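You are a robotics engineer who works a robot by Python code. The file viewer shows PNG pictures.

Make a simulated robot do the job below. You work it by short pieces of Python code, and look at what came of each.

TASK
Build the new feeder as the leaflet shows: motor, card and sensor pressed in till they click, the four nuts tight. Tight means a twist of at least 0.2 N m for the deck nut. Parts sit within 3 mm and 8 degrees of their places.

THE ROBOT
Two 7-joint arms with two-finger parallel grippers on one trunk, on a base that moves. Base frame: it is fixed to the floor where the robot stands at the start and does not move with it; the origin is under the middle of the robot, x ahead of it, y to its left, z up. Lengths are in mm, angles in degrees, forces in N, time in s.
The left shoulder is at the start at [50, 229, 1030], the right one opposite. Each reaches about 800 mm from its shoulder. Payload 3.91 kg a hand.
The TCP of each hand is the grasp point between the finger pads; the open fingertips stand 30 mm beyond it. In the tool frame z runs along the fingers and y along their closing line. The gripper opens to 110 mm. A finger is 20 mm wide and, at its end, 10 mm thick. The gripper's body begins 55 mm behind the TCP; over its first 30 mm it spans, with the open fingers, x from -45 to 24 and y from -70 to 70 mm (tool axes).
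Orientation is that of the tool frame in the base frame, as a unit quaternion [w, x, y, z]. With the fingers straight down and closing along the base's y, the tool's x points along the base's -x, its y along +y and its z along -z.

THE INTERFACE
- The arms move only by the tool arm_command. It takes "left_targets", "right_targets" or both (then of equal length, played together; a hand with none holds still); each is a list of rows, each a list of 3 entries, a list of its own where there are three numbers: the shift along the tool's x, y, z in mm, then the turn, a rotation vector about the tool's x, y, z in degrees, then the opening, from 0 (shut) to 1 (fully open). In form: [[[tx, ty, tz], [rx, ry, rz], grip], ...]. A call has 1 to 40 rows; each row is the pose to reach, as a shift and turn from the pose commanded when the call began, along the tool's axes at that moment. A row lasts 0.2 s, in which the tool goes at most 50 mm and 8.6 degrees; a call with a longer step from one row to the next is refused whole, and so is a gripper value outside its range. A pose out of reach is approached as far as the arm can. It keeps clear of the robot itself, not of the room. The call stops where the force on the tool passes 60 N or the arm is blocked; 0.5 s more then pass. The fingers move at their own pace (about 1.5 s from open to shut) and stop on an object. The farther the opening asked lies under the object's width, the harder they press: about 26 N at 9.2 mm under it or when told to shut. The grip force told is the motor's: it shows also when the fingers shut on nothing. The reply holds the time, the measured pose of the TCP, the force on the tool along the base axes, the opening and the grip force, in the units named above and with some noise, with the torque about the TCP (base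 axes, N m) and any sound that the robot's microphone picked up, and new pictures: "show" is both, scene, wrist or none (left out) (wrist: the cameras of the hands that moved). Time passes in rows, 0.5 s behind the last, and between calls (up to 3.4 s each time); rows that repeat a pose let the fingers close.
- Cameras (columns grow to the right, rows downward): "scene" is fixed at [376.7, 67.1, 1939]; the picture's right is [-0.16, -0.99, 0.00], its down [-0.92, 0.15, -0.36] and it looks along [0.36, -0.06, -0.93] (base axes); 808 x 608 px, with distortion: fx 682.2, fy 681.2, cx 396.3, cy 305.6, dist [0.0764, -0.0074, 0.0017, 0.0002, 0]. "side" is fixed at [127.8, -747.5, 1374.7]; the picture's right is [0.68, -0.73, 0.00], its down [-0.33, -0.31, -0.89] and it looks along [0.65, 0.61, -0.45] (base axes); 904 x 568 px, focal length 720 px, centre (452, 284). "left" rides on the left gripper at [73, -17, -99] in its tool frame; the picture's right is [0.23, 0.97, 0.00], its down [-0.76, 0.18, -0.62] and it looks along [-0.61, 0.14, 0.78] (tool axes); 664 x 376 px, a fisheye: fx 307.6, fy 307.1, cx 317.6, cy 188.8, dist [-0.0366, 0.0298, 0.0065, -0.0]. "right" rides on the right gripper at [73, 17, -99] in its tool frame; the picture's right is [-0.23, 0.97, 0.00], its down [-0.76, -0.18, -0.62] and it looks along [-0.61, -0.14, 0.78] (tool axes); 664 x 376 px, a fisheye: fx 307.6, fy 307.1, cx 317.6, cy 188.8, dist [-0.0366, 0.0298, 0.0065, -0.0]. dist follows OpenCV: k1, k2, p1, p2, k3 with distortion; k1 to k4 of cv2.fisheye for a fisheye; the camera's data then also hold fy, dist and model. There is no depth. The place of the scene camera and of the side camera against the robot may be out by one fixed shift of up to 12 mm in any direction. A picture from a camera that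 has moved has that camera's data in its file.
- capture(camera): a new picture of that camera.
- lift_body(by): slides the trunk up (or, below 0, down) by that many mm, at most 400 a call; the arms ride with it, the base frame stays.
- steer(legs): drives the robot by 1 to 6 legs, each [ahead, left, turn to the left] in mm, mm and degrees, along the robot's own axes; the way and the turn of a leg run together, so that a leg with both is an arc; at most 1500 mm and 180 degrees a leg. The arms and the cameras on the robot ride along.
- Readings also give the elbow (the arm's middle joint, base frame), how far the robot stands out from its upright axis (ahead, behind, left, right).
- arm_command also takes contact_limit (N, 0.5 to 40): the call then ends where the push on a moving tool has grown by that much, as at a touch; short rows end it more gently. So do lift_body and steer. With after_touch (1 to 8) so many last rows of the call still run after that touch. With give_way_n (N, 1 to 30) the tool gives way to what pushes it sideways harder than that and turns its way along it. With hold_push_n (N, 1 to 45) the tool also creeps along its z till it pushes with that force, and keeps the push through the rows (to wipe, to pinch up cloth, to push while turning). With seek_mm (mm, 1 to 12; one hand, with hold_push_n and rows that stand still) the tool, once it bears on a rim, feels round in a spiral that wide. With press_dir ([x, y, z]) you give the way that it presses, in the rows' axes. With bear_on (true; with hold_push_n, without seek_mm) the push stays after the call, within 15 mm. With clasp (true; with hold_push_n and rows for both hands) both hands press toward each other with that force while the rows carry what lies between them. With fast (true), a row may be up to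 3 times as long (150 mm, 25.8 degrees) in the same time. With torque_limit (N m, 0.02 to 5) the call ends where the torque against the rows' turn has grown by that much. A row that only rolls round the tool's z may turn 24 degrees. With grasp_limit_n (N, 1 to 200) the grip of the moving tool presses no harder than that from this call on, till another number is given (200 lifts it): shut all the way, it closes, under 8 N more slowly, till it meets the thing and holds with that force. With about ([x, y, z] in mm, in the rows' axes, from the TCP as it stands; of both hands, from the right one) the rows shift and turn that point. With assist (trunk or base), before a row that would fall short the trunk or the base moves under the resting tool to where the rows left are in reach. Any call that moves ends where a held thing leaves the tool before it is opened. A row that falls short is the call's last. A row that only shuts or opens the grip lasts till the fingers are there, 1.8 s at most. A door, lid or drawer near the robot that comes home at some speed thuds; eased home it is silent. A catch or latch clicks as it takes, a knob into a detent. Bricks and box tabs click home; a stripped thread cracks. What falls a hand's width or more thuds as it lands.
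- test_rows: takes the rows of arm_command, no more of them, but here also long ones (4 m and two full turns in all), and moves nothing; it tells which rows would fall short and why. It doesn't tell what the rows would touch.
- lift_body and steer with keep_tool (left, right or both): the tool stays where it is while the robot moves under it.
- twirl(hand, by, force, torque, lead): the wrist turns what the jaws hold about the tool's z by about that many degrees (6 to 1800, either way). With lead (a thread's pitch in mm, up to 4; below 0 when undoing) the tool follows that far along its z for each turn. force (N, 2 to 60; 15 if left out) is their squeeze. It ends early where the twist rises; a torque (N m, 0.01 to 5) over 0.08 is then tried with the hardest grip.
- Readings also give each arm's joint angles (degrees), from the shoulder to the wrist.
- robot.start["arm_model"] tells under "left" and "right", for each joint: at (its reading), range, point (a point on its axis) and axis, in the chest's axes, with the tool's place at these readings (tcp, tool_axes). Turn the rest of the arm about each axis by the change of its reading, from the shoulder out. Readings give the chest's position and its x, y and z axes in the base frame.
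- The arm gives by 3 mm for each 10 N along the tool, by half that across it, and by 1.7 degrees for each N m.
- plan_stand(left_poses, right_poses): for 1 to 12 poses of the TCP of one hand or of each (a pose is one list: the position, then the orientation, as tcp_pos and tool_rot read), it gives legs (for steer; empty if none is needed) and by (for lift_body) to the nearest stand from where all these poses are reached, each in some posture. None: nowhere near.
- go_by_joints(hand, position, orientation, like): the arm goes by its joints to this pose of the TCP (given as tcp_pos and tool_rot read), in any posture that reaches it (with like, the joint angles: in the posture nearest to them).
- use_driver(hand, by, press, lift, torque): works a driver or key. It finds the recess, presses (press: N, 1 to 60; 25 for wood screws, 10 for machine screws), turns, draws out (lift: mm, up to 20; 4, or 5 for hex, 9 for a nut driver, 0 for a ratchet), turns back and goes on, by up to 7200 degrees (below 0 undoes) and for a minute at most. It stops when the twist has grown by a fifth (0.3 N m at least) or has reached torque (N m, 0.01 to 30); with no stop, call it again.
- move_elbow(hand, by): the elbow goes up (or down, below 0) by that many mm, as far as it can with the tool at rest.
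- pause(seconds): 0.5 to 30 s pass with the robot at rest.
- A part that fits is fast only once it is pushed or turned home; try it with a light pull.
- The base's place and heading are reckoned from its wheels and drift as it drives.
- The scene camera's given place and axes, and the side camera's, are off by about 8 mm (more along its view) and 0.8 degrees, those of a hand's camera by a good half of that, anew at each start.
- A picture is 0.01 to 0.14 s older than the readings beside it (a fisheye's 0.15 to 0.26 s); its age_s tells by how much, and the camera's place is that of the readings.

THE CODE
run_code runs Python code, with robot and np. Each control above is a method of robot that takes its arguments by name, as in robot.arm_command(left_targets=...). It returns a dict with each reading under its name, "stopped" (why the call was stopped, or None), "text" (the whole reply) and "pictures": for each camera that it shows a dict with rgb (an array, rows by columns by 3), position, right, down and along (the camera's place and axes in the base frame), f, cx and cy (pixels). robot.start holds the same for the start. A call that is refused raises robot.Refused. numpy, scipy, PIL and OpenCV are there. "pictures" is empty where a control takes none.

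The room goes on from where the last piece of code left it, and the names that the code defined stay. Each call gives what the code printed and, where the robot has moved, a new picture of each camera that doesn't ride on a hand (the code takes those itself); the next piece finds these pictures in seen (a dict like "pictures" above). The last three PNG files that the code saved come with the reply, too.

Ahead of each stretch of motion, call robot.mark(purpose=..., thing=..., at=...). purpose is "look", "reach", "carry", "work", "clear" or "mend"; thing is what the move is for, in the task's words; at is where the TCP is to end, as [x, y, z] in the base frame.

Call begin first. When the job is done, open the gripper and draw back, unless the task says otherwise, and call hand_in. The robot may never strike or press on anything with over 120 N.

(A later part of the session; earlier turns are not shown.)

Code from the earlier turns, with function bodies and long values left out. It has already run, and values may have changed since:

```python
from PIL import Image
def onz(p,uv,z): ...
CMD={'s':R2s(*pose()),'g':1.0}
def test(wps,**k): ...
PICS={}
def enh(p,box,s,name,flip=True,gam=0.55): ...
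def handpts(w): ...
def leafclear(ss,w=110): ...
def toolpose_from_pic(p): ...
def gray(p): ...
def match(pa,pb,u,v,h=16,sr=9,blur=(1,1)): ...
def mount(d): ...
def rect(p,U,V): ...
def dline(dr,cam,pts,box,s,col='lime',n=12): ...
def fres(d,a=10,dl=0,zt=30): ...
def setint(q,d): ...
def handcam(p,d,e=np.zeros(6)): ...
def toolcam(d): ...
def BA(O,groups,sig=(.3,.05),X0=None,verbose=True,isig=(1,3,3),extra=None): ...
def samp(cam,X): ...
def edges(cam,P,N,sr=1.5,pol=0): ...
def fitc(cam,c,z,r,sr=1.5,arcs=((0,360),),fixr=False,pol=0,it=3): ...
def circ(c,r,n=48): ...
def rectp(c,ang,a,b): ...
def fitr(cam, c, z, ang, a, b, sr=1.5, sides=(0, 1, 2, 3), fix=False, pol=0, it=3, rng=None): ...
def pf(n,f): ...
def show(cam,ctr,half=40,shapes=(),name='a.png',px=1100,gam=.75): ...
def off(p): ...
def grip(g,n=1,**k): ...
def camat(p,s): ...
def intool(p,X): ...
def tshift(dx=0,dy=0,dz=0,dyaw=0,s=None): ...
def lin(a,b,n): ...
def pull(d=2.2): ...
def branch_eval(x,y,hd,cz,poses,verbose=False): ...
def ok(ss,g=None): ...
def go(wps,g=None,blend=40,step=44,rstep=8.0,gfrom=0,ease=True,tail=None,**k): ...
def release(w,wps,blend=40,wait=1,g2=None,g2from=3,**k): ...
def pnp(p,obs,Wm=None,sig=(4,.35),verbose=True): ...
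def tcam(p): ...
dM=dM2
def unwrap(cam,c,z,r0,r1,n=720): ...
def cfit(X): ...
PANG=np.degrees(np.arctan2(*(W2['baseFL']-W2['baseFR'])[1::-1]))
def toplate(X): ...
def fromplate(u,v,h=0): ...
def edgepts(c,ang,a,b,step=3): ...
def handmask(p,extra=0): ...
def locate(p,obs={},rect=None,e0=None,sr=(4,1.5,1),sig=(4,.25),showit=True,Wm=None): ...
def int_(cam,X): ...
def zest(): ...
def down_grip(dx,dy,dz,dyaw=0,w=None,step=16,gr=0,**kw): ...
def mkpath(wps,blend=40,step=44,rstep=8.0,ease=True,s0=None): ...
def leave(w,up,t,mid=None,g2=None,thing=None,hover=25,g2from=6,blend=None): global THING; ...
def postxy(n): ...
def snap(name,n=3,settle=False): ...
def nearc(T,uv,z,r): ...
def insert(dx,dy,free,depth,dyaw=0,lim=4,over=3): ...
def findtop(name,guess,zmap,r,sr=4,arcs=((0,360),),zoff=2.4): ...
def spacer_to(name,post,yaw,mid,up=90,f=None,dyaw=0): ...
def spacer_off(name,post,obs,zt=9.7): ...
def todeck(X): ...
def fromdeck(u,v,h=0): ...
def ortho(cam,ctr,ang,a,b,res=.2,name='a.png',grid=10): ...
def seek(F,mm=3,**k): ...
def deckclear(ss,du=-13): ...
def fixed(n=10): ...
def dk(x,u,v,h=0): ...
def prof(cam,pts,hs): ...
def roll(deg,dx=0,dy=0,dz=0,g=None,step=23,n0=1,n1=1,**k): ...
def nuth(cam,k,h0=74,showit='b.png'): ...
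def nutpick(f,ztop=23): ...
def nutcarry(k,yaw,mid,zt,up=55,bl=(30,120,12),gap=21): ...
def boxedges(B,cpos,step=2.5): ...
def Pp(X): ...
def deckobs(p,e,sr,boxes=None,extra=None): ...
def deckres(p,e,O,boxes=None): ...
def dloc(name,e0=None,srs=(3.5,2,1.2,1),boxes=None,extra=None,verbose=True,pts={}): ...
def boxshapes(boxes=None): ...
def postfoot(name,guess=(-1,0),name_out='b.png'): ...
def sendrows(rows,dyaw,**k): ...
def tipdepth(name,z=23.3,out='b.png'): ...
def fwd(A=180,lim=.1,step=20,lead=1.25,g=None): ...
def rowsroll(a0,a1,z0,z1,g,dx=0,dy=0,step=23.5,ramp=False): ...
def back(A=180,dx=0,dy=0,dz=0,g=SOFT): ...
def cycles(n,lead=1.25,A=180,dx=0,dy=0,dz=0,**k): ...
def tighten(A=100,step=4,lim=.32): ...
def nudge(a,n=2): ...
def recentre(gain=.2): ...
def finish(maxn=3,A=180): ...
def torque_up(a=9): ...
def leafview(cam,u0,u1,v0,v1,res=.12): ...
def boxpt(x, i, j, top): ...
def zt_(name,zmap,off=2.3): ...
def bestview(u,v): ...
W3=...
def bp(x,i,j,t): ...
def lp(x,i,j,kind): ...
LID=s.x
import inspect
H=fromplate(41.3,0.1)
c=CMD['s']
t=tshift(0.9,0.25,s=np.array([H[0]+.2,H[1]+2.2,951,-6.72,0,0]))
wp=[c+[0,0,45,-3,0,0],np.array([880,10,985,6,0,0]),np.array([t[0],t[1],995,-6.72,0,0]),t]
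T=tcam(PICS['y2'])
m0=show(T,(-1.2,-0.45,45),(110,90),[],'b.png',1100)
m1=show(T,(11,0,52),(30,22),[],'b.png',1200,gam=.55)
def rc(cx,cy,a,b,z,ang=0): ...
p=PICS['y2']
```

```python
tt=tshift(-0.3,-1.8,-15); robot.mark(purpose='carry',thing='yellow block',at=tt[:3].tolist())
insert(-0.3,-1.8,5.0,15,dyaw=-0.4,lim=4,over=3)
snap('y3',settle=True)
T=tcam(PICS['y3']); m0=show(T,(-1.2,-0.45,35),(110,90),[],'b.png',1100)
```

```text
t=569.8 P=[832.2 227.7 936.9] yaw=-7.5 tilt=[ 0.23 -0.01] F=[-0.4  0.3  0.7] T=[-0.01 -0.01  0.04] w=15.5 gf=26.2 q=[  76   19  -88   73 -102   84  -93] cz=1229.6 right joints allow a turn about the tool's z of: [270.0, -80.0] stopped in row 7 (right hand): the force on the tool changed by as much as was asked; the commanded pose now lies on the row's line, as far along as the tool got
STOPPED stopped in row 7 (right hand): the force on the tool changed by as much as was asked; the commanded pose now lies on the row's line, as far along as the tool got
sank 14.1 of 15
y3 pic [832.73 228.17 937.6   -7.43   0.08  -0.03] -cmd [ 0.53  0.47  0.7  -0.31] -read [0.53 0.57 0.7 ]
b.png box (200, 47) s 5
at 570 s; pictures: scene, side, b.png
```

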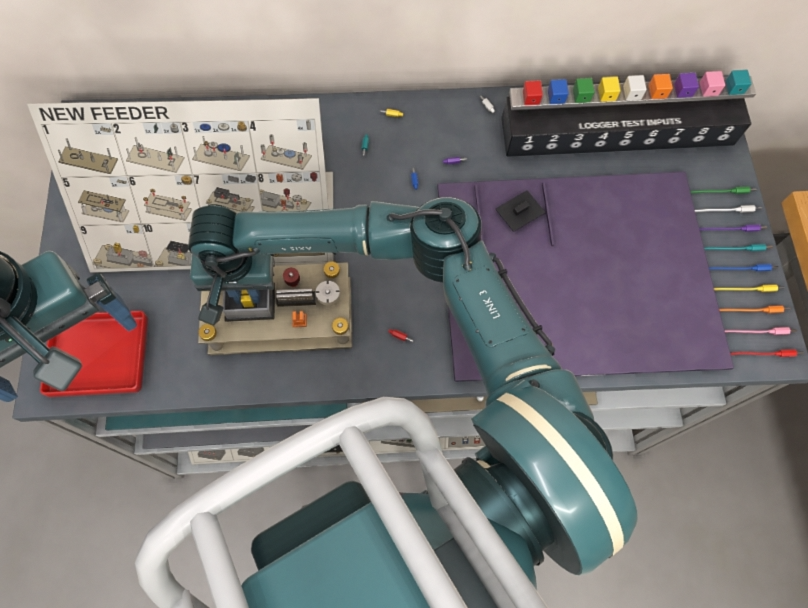

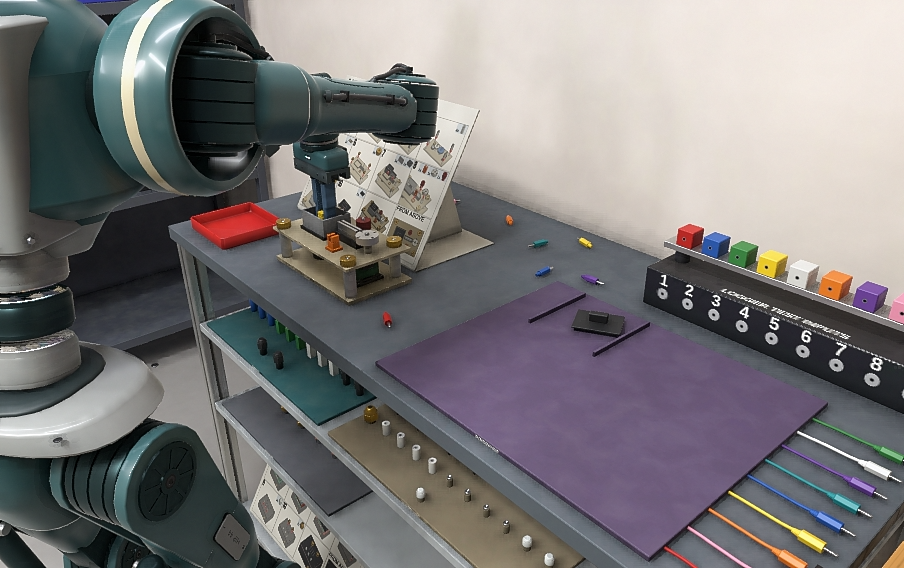

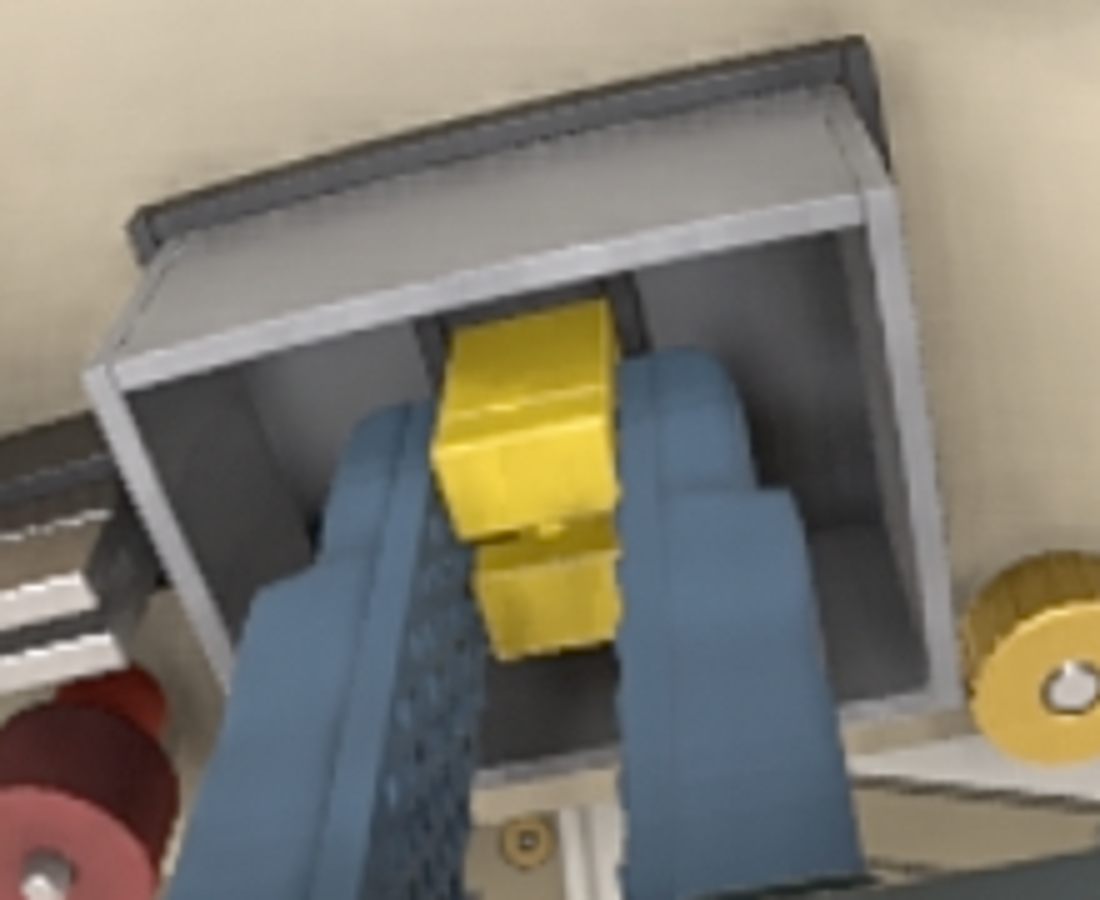

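```python
print(LID)
c=CMD['s'].copy()
t=np.array([954.2+.3,-265.5+2.2,900,-67,0,0]); t=tshift(1.2,0.45,s=t)
mid=np.array([890,-20,990,-38,0,0])
wp=[c+[0,0,48,0,0,0],mid,t+[0,0,25,0,0,0],t]
test(wp,blend=[16,150,25]); ss=mkpath(wp,blend=[16,150,25]); print(np.round(ss,1)); print(leafclear(ss,28))
```

```text
[ 954.21 -265.53  -66.98   71.73   56.2   831.87   26.61   10.83  845.04    0.42    0.61]
18 rows: every row is in reach
[[ 832.2  227.7  948.4   -7.1    0.     0. ]
 [ 832.7  225.6  978.5   -7.4    0.     0. ]
 [ 841.7  186.9  985.7  -12.2    0.     0. ]
 [ 851.3  146.   986.6  -17.3    0.     0. ]
 [ 860.8  105.1  987.4  -22.4    0.     0. ]
 [ 870.4   64.3  987.3  -27.5    0.     0. ]
 [ 880.3   23.5  985.4  -32.5    0.     0. ]
 [ 890.3  -17.1  981.5  -37.5    0.     0. ]
 [ 900.5  -57.4  975.7  -42.4    0.     0. ]
 [ 910.7  -97.4  968.   -47.3    0.     0. ]
 [ 921.1 -137.   958.5  -52.     0.     0. ]
 [ 931.6 -176.3  948.   -56.7    0.     0. ]
 [ 942.1 -215.5  937.5  -61.4    0.     0. ]
 [ 950.4 -246.7  928.3  -65.2    0.     0. ]
 [ 954.  -260.3  913.4  -66.8    0.     0. ]
 [ 954.4 -262.   903.1  -67.     0.     0. ]
 [ 954.4 -262.   900.2  -67.     0.     0. ]
 [ 954.4 -262.   900.   -67.     0.     0. ]]
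65.5
at 570 s; pictures: scene, side
```

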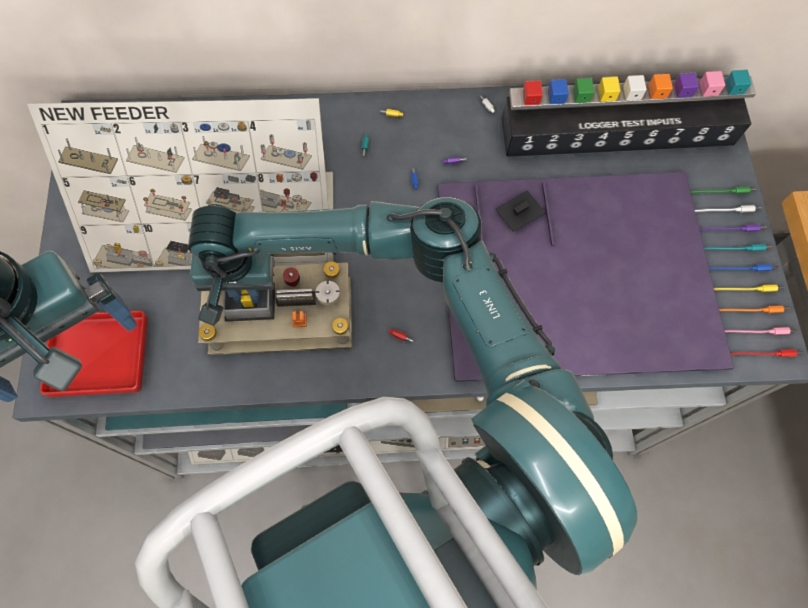

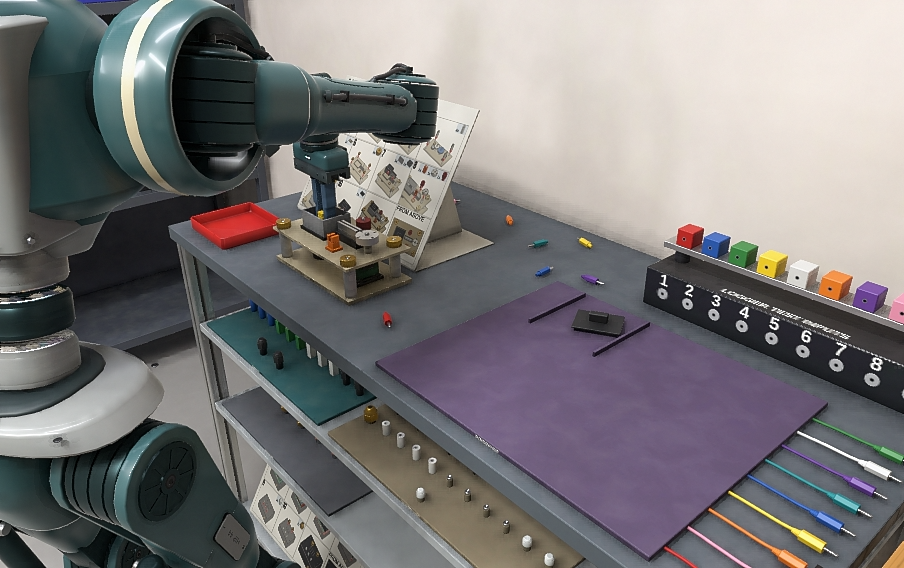

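```python
r=leave(24,48,t,mid=mid,g2=None,thing='lid',hover=25,blend=[16,150,25])
snap('l0',settle=True)
T=tcam(PICS['l0']); m0=show(T,(-1.2,-0.45,58),(110,90),[],'b.png',1100,gam=.5)
A,B=fixed(3)
show(A,fromplate(41.3,0.1)+[0,0,90],(50,40),[],'a.png',1000)
```

```text
t=574.6 P=[ 953.7 -261.1  899.7] yaw=-67.0 tilt=[0. 0.] F=[ 0.2 -0.1  0.1] T=[ 0.03  0.04 -0.01] w=24.5 gf=0.1 q=[ 67  73 -85  66 -89  71 -95] cz=1227.9 right joints allow a turn about the tool's z of: [260.0, -70.0]
l0 pic [ 952.66 -263.13  899.35  -67.     -0.02   -0.11] -cmd [-1.79 -1.11 -0.65  0.  ] -read [-1.04 -2.03 -0.35]
b.png box (201, 27) s 5
a.png box (196, 255) s 10
at 575 s; pictures: scene, side, b.png, a.png
```

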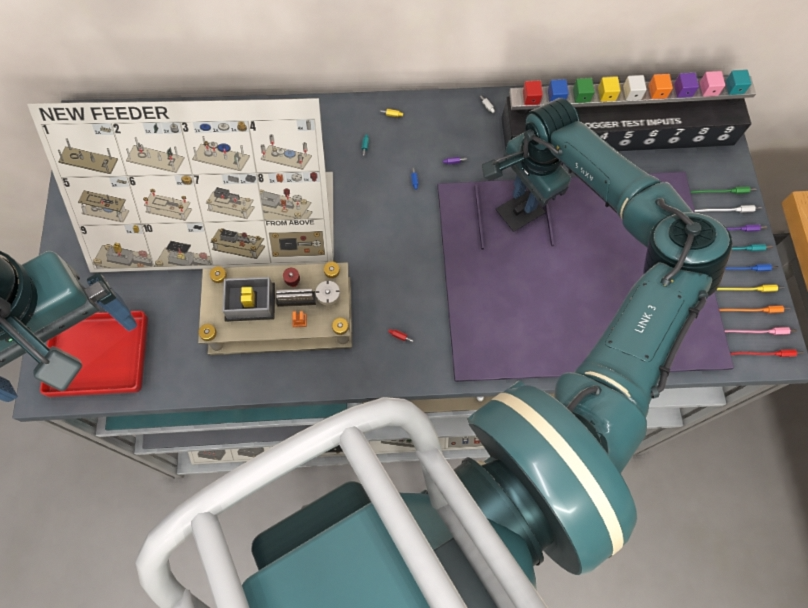

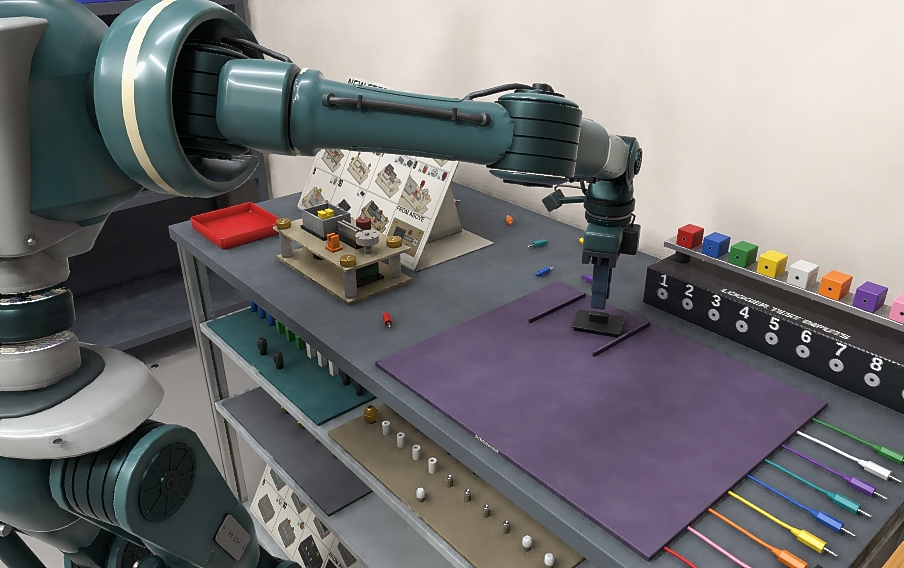

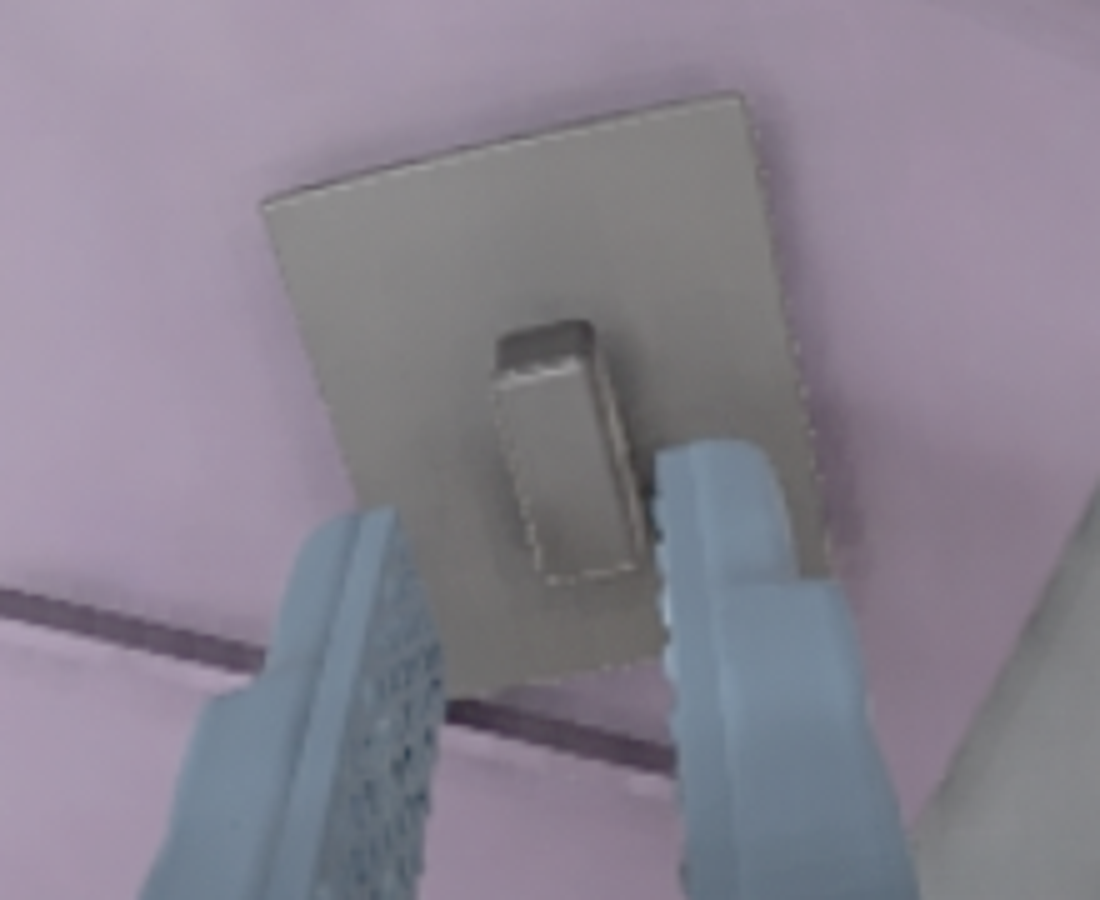

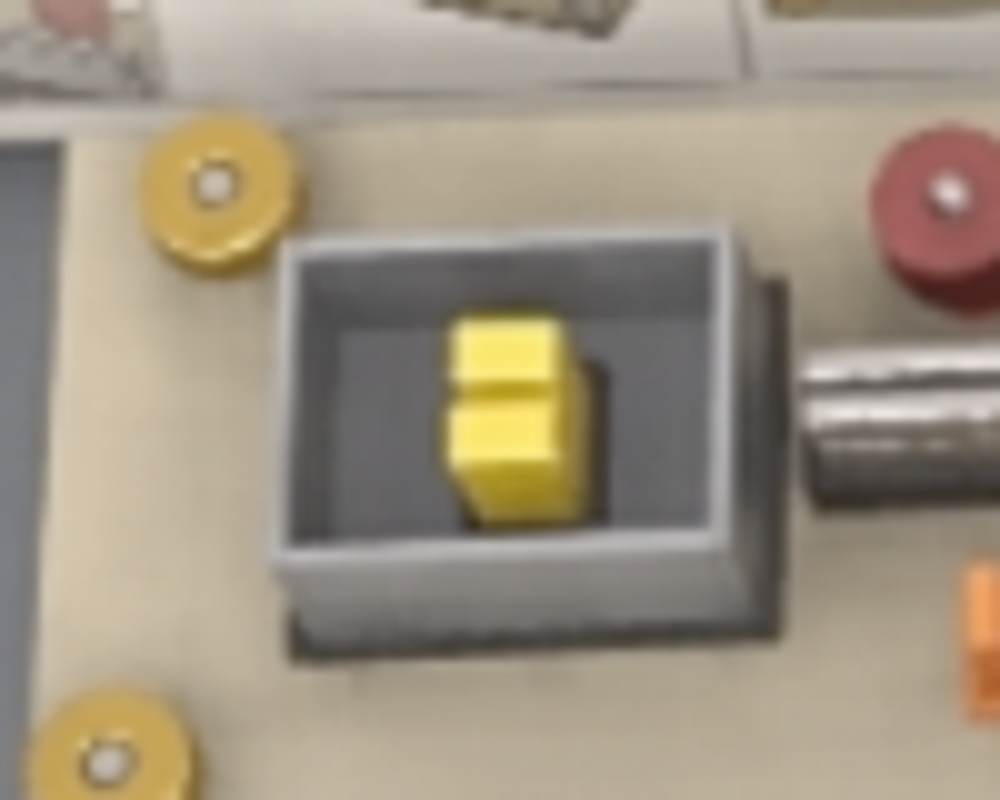

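```python
for z in (64,65.3,66.5):
    P=np.array([onz(T,m0(*uv),z) for uv in [(262,209),(744,96),(835,575),(356,498),(490,692),(660,660)]]); print(z,P[:,:2].round(2).tolist(),np.linalg.norm(P[0]-P[1]).round(2))
for z in (51,52.2,53.5):
    P=np.array([onz(T,m0(*uv),z) for uv in [(492,385),(587,362),(636,567),(546,585)]]); print('h',z,P[:,:2].round(2).tolist(),P.mean(0).round(2))
print('hbase',np.array([onz(T,m0(*uv),65.3) for uv in [(497,338),(592,318)]]).round(2))
```

```text
64 [[34.2, -25.98], [34.71, 28.82], [-27.89, 29.42], [-4.4, -26.24], [-36.15, -17.52], [-36.0, 5.31]] 54.81
65.3 [[33.9, -26.35], [34.41, 28.88], [-28.68, 29.49], [-5.0, -26.61], [-37.01, -17.82], [-36.85, 5.18]] 55.24
66.5 [[33.62, -26.69], [34.13, 28.94], [-29.41, 29.55], [-5.56, -26.95], [-37.79, -18.1], [-37.64, 5.07]] 55.63
h 51 [[11.56, -4.1], [11.94, 6.46], [-14.26, 6.34], [-14.39, -4.32]] [-1.29  1.09 51.  ]
h 52.2 [[11.08, -4.3], [11.46, 6.34], [-14.94, 6.22], [-15.08, -4.52]] [-1.87  0.94 52.2 ]
h 53.5 [[10.56, -4.51], [10.94, 6.22], [-15.68, 6.1], [-15.82, -4.73]] [-2.5   0.77 53.5 ]
hbase [[11.56 -4.4  65.3 ]
 [11.58  6.87 65.3 ]]
at 575 s; pictures: none, as the robot has not moved
```

```python
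r=down_grip(-0.8,1.5,32,dyaw=0.5)
snap('l1',settle=True)
T=tcam(PICS['l1']); m0=show(T,(-1.2,-0.45,32),(120,100),[],'b.png',1200,gam=.5)
```

```text
t=577.0 P=[ 954.9 -262.2  868.6] yaw=-67.0 tilt=[-0.06 -0.1 ] F=[-0.2 -0.3  0. ] T=[0.06 0.   0.01] w=11.1 gf=26.4 q=[ 63  70 -86  62 -88  67 -96] cz=1227.9 right joints allow a turn about the tool's z of: [260.0, -70.0]
l1 pic [ 953.98 -262.16  867.96  -66.95    0.13   -0.14] -cmd [-2.15  0.01 -0.04 -0.45] -read [-0.92  0.04 -0.64]
b.png box (190, 39) s 5
at 578 s; pictures: scene, side, b.png
```

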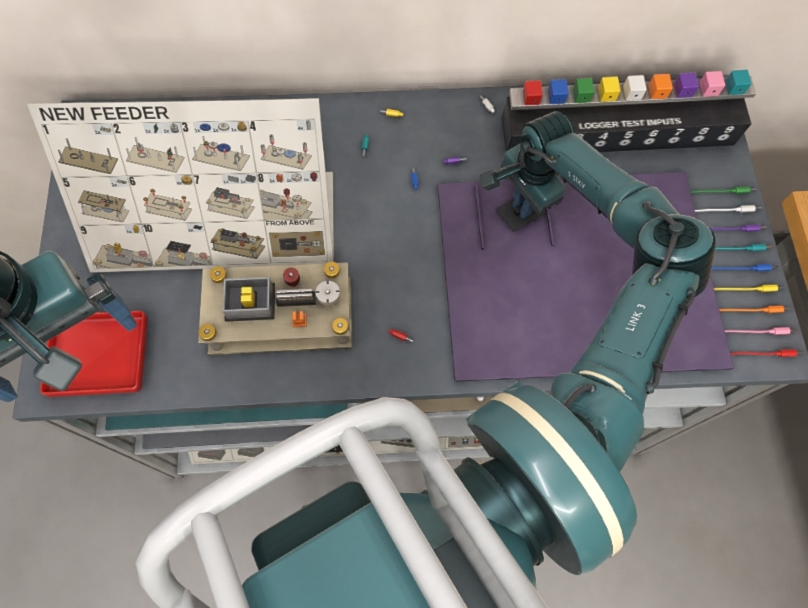

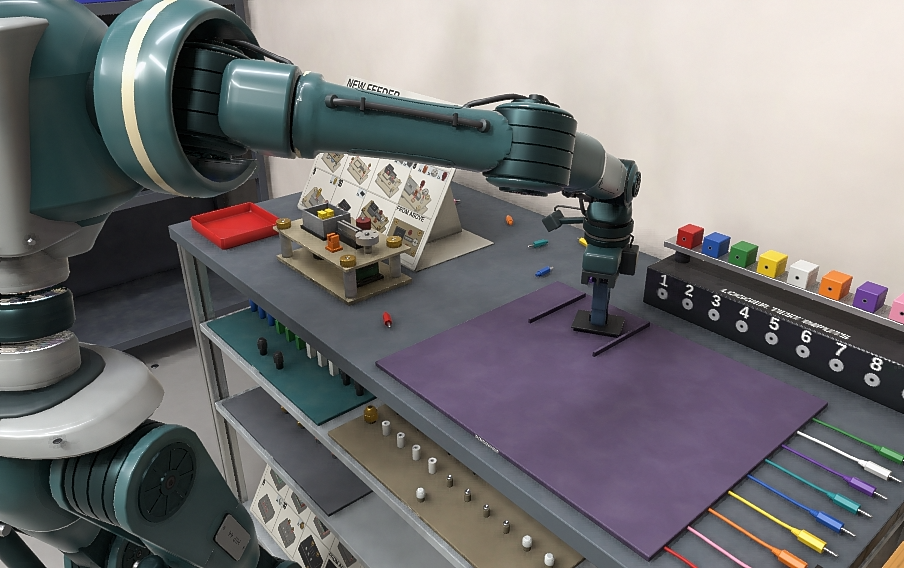

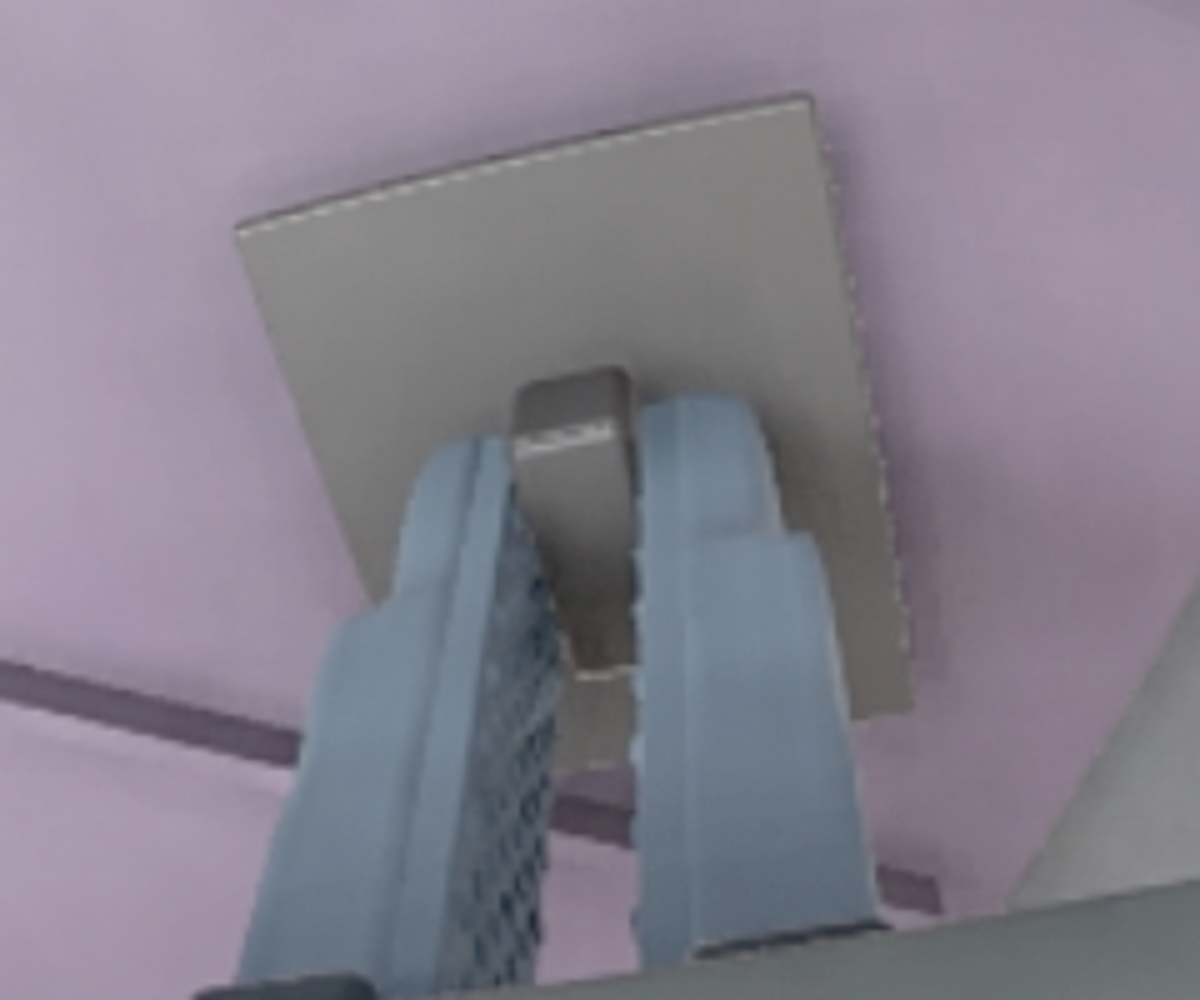

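```python
for z in (34,35,36):
    P=np.array([onz(T,m0(*uv),z) for uv in [(234,238),(812,102),(916,709),(372,600)]]); print(z,P[:,:2].round(2).tolist(),np.linalg.norm(P[0]-P[1]).round(2),np.linalg.norm(P[2]-P[1]).round(2),((P[0]+P[2])/2).round(2))
c=CMD['s'].copy()
t=tshift(1.4,0.45,s=np.array([H[0]+.2,H[1]+2.0,972,-97.1,0,0]))
wp=[c+[0,0,50,0,0,0],np.array([885,0,992,-85,0,0]),np.array([t[0],t[1],1000,t[3],0,0]),t]
bl=[25,150,22]
test(wp,blend=bl); ss=mkpath(wp,blend=bl); print(np.round(ss,1)); print(leafclear(ss,28))
```

```text
34 [[34.87, -28.05], [35.21, 27.44], [-35.53, 27.64], [-8.23, -27.71]] 55.49 70.73 [-0.33 -0.21 34.  ]
35 [[34.59, -28.42], [34.93, 27.48], [-36.32, 27.69], [-8.83, -28.07]] 55.9 71.25 [-0.87 -0.36 35.  ]
36 [[34.31, -28.78], [34.65, 27.53], [-37.12, 27.74], [-9.43, -28.42]] 56.31 71.77 [-1.41 -0.52 36.  ]
18 rows: every row is in reach
[[ 956.1 -262.2  879.6  -66.5    0.     0. ]
 [ 955.1 -258.5  909.9  -66.8    0.     0. ]
 [ 945.6 -223.3  929.   -69.2    0.     0. ]
 [ 934.9 -183.8  940.1  -72.     0.     0. ]
 [ 924.1 -144.2  951.3  -74.8    0.     0. ]
 [ 913.4 -104.5  962.2  -77.6    0.     0. ]
 [ 902.9  -64.5  971.9  -80.3    0.     0. ]
 [ 892.5  -24.2  980.2  -82.9    0.     0. ]
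 [ 882.3   16.5  986.9  -85.5    0.     0. ]
 [ 872.3   57.5  992.   -87.9    0.     0. ]
 [ 862.6   98.8  995.3  -90.2    0.     0. ]
 [ 853.2  140.2  996.9  -92.4    0.     0. ]
 [ 843.8  181.6  998.3  -94.6    0.     0. ]
 [ 836.3  214.7  998.9  -96.3    0.     0. ]
 [ 833.1  229.2  985.7  -97.1    0.     0. ]
 [ 832.9  230.1  975.2  -97.1    0.     0. ]
 [ 832.9  230.1  972.2  -97.1    0.     0. ]
 [ 832.9  230.1  972.   -97.1    0.     0. ]]
72.9
at 578 s; pictures: scene, side
```

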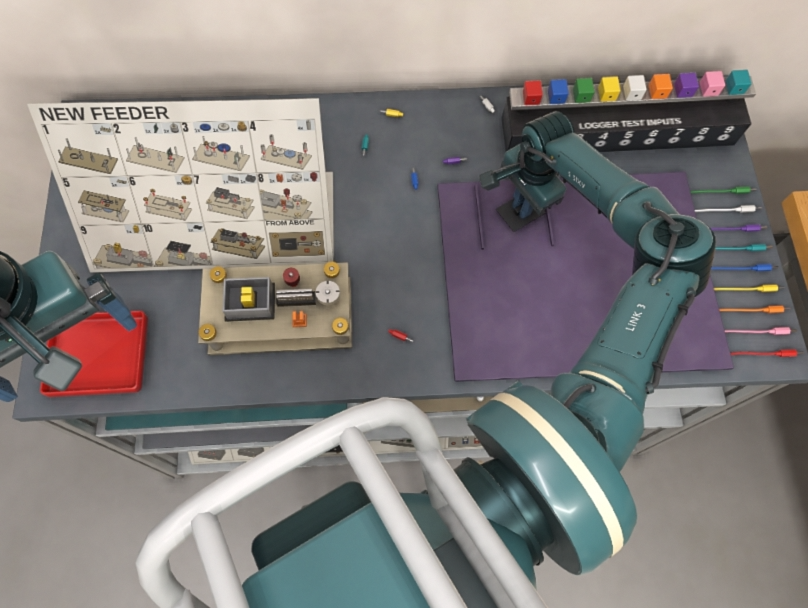

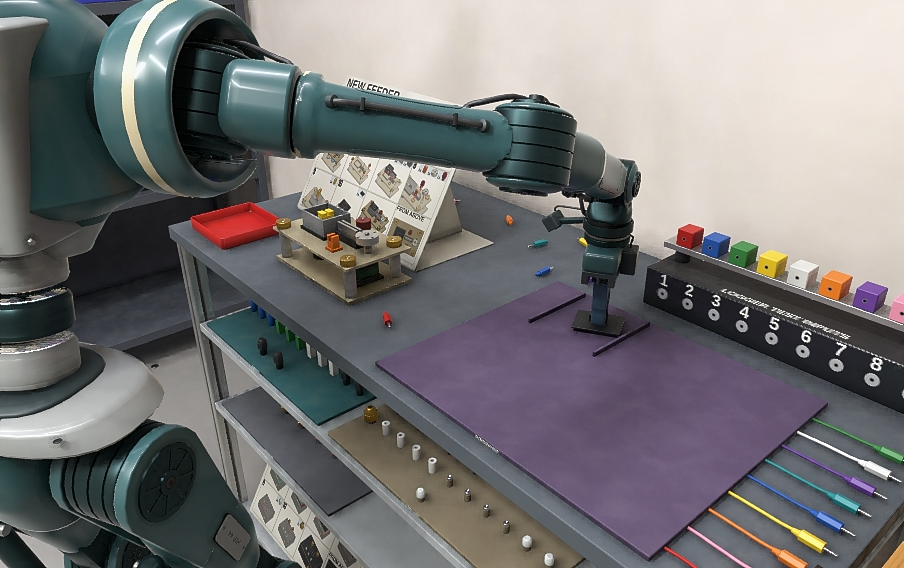

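```python
t=tshift(1.0,0.4,s=np.array([H[0]+.2,H[1]+1.8,973,-97.1,0,0]))
wp=[c+[0,0,50,0,0,0],np.array([885,0,992,-85,0,0]),np.array([t[0],t[1],1000,t[3],0,0]),t]
robot.mark(purpose='carry',thing='lid',at=t[:3].tolist())
r=go(wp,blend=bl)
snap('l2',settle=True)
T=tcam(PICS['l2']); m0=show(T,(-1.2,-0.45,36),(120,110),[],'b.png',1200,gam=.6)
Image.fromarray(PICS['l2']['rgb']).resize((1328,752),Image.BICUBIC).save('a.png')
```

```text
t=581.3 P=[834.1 230.5 971.9] yaw=-97.0 tilt=[0.34 0.3 ] F=[-1.1  0.7 -0.5] T=[ 0.   -0.01  0.  ] w=11.0 gf=25.7 q=[  78   20  -83   74 -102   89   -3] cz=1227.5 right joints allow a turn about the tool's z of: [180.0, -170.0]
l2 pic [832.84 230.02 971.95 -97.05   0.39  -0.37] -cmd [ 0.08  0.55 -1.05  0.05] -read [-1.06 -0.48 -0.05]
b.png box (190, 26) s 5
at 582 s; pictures: scene, side, b.png, a.png
```

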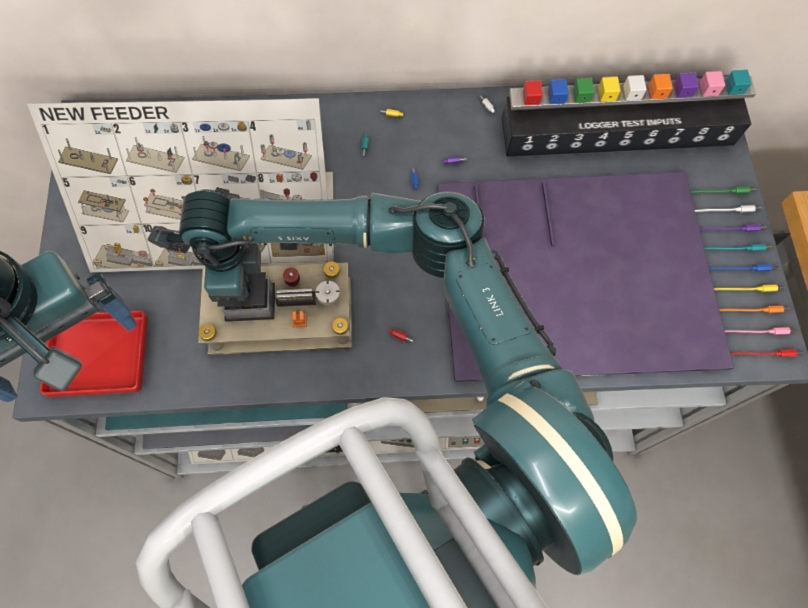

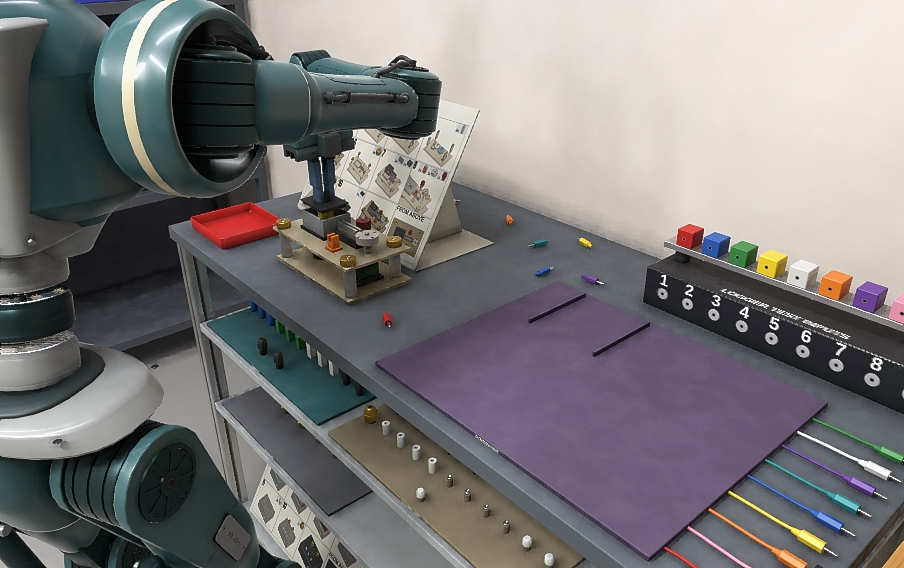

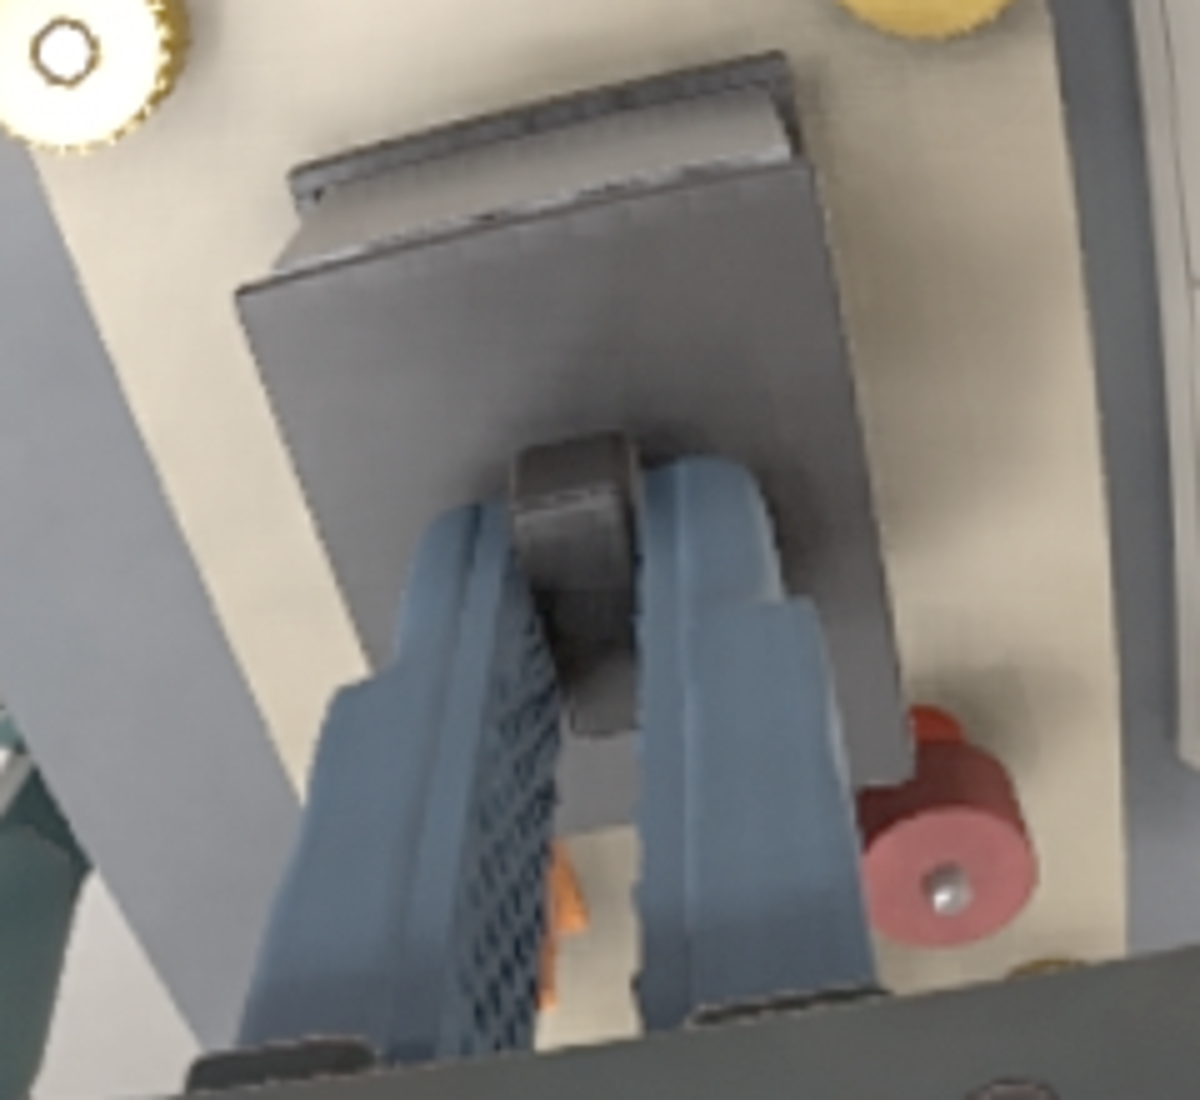

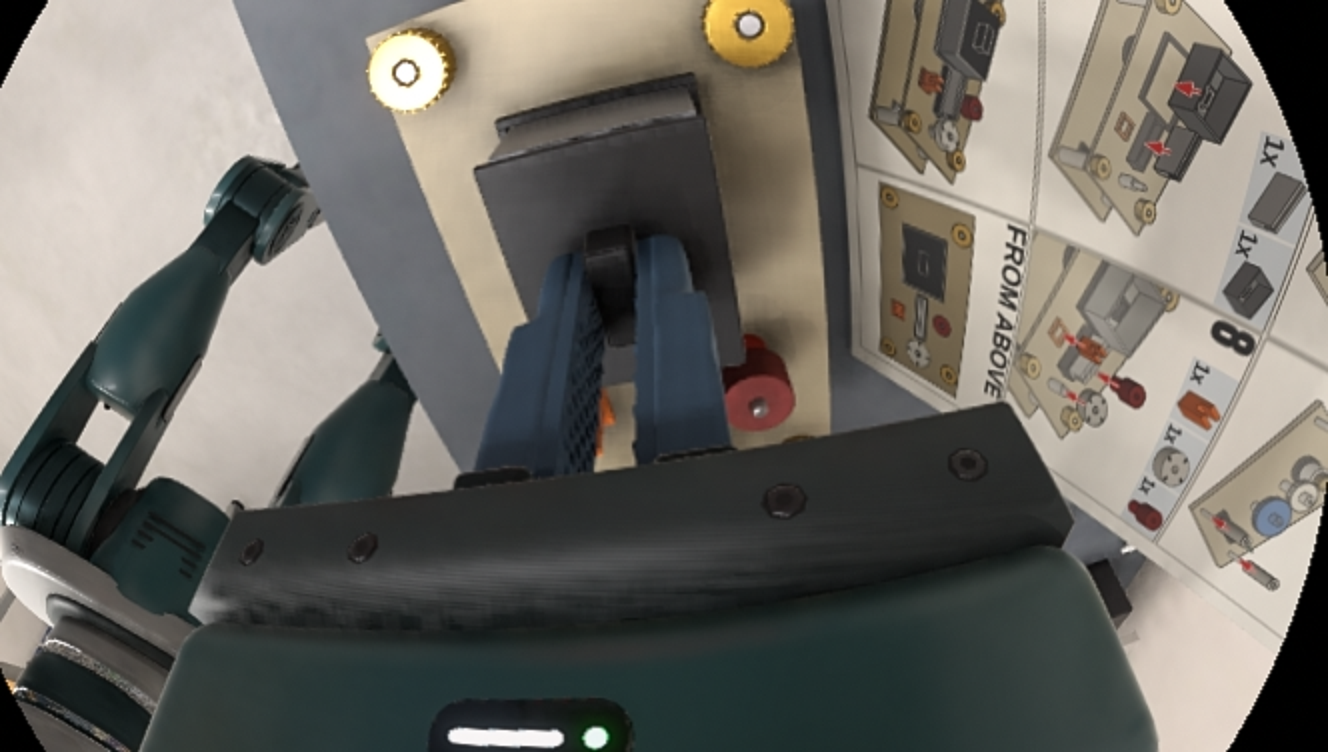

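```python
m1=show(T,(35,0,48),(66,34),[],'b.png',1500,gam=.7)
p=PICS['l2']
e=pnp(p,{'FL':m0(66,52),'BL':np.array([750/2-.25,26/2-.25]),'pin':m0(945,898)},W3)
```

```text
b.png box (229, 29) s 11
pnp e [ 1.32  0.   -0.15 -0.99 -0.08  0.18] +- [0.47 0.53 0.42 0.39 0.35 0.13] res px [0.2 0.2 0.2]
at 582 s; pictures: b.png
```

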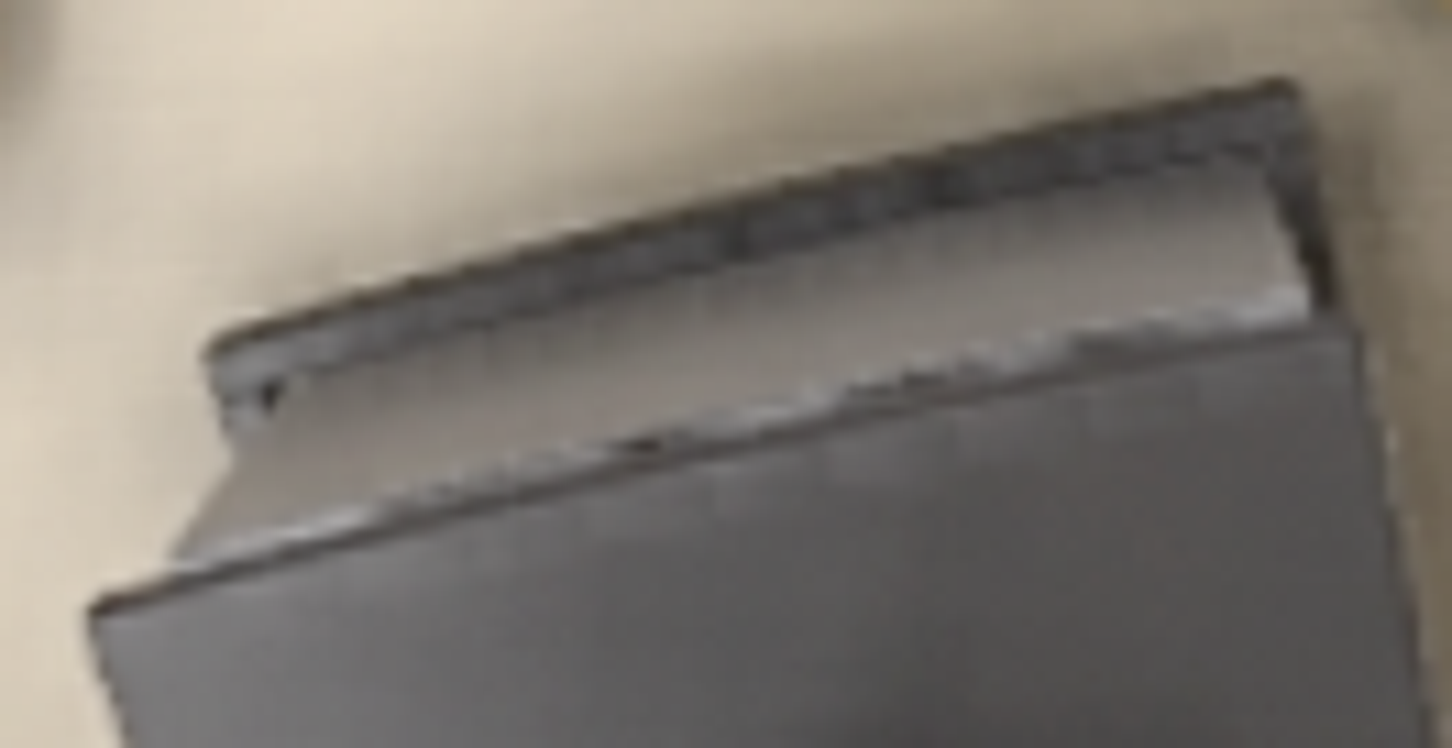

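```python
for z in (49.5,50.5,51.5):
    P=np.array([onz(T,m1(*uv),z) for uv in [(170,560),(1306,282)]]); print('rim',z,P[:,:2].round(2).tolist(),np.linalg.norm(P[0]-P[1]).round(2),P.mean(0).round(2))
for z in (35,35.5,36):
    P=np.array([onz(T,m1(*uv),z) for uv in [(88,622),(1360,343)]]); print('lid',z,P[:,:2].round(2).tolist(),np.linalg.norm(P[0]-P[1]).round(2),P.mean(0).round(2), onz(T,m0(916,778),z).round(2))
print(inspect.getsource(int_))
for h in (58.3+36.7,58.3+3):
    X=fromplate(41.3,0.1)+[0,0,h]; print(int_(p,X,e) if True else None)
```

```text
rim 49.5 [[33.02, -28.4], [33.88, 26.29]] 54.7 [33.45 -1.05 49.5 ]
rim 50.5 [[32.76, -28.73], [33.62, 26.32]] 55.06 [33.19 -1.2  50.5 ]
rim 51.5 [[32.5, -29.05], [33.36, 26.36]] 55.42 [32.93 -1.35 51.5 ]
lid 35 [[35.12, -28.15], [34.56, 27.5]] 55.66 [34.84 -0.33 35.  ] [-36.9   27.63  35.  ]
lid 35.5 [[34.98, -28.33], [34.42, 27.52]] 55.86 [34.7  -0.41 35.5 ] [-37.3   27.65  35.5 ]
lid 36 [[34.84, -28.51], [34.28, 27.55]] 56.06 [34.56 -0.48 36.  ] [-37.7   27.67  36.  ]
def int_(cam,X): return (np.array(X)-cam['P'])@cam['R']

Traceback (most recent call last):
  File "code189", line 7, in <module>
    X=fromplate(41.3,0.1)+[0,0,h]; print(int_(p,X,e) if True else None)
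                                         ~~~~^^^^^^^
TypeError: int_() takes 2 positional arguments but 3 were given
at 582 s; pictures: none, as the robot has not moved
```

```python
cam=handcam(p,dM,e)
X=fromplate(41.3,0.1)+[0,0,95]
print('hopper centre in tool',int_(cam,X), 'deck',int_(cam,X-[0,0,36.7]))
Rr=rectp(X,PANG,72,56); print(np.round([int_(cam,q) for q in Rr[:4]],2))
print('frame edge',np.array([onz(T,m1(*uv),87.7) for uv in [(205,345),(730,195),(1292,75)]]).round(2))
print('rim edge',np.array([onz(T,m1(*uv),51) for uv in [(172,560),(400,495),(680,422),(1000,345),(1302,282)]]).round(2))
print('lid edge',np.array([onz(T,m1(*uv),38.5) for uv in [(95,600),(400,517),(680,449),(1000,377),(1345,317)]]).round(2))
print('deck sides',np.array([onz(T,m0(*uv),87.7) for uv in [(32,150),(165,480),(300,800),(1050,10),(1105,450),(1127,940)]]).round(2))
cam['rgb']=p['rgb']; show(cam,fromplate(41.3+36,0.1)+[0,0,95],(66,34),[Rr],'b.png',1500,gam=.7)
```

```text
Traceback (most recent call last):
  File "code190", line 3, in <module>
    print('hopper centre in tool',int_(cam,X), 'deck',int_(cam,X-[0,0,36.7]))
                                  ~~~~^^^^^^^
  File "code52", line 35, in int_
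    def int_(cam,X): return (np.array(X)-cam['P'])@cam['R']
                                         ~~~^^^^^
KeyError: 'P'
at 582 s; pictures: none, as the robot has not moved
```

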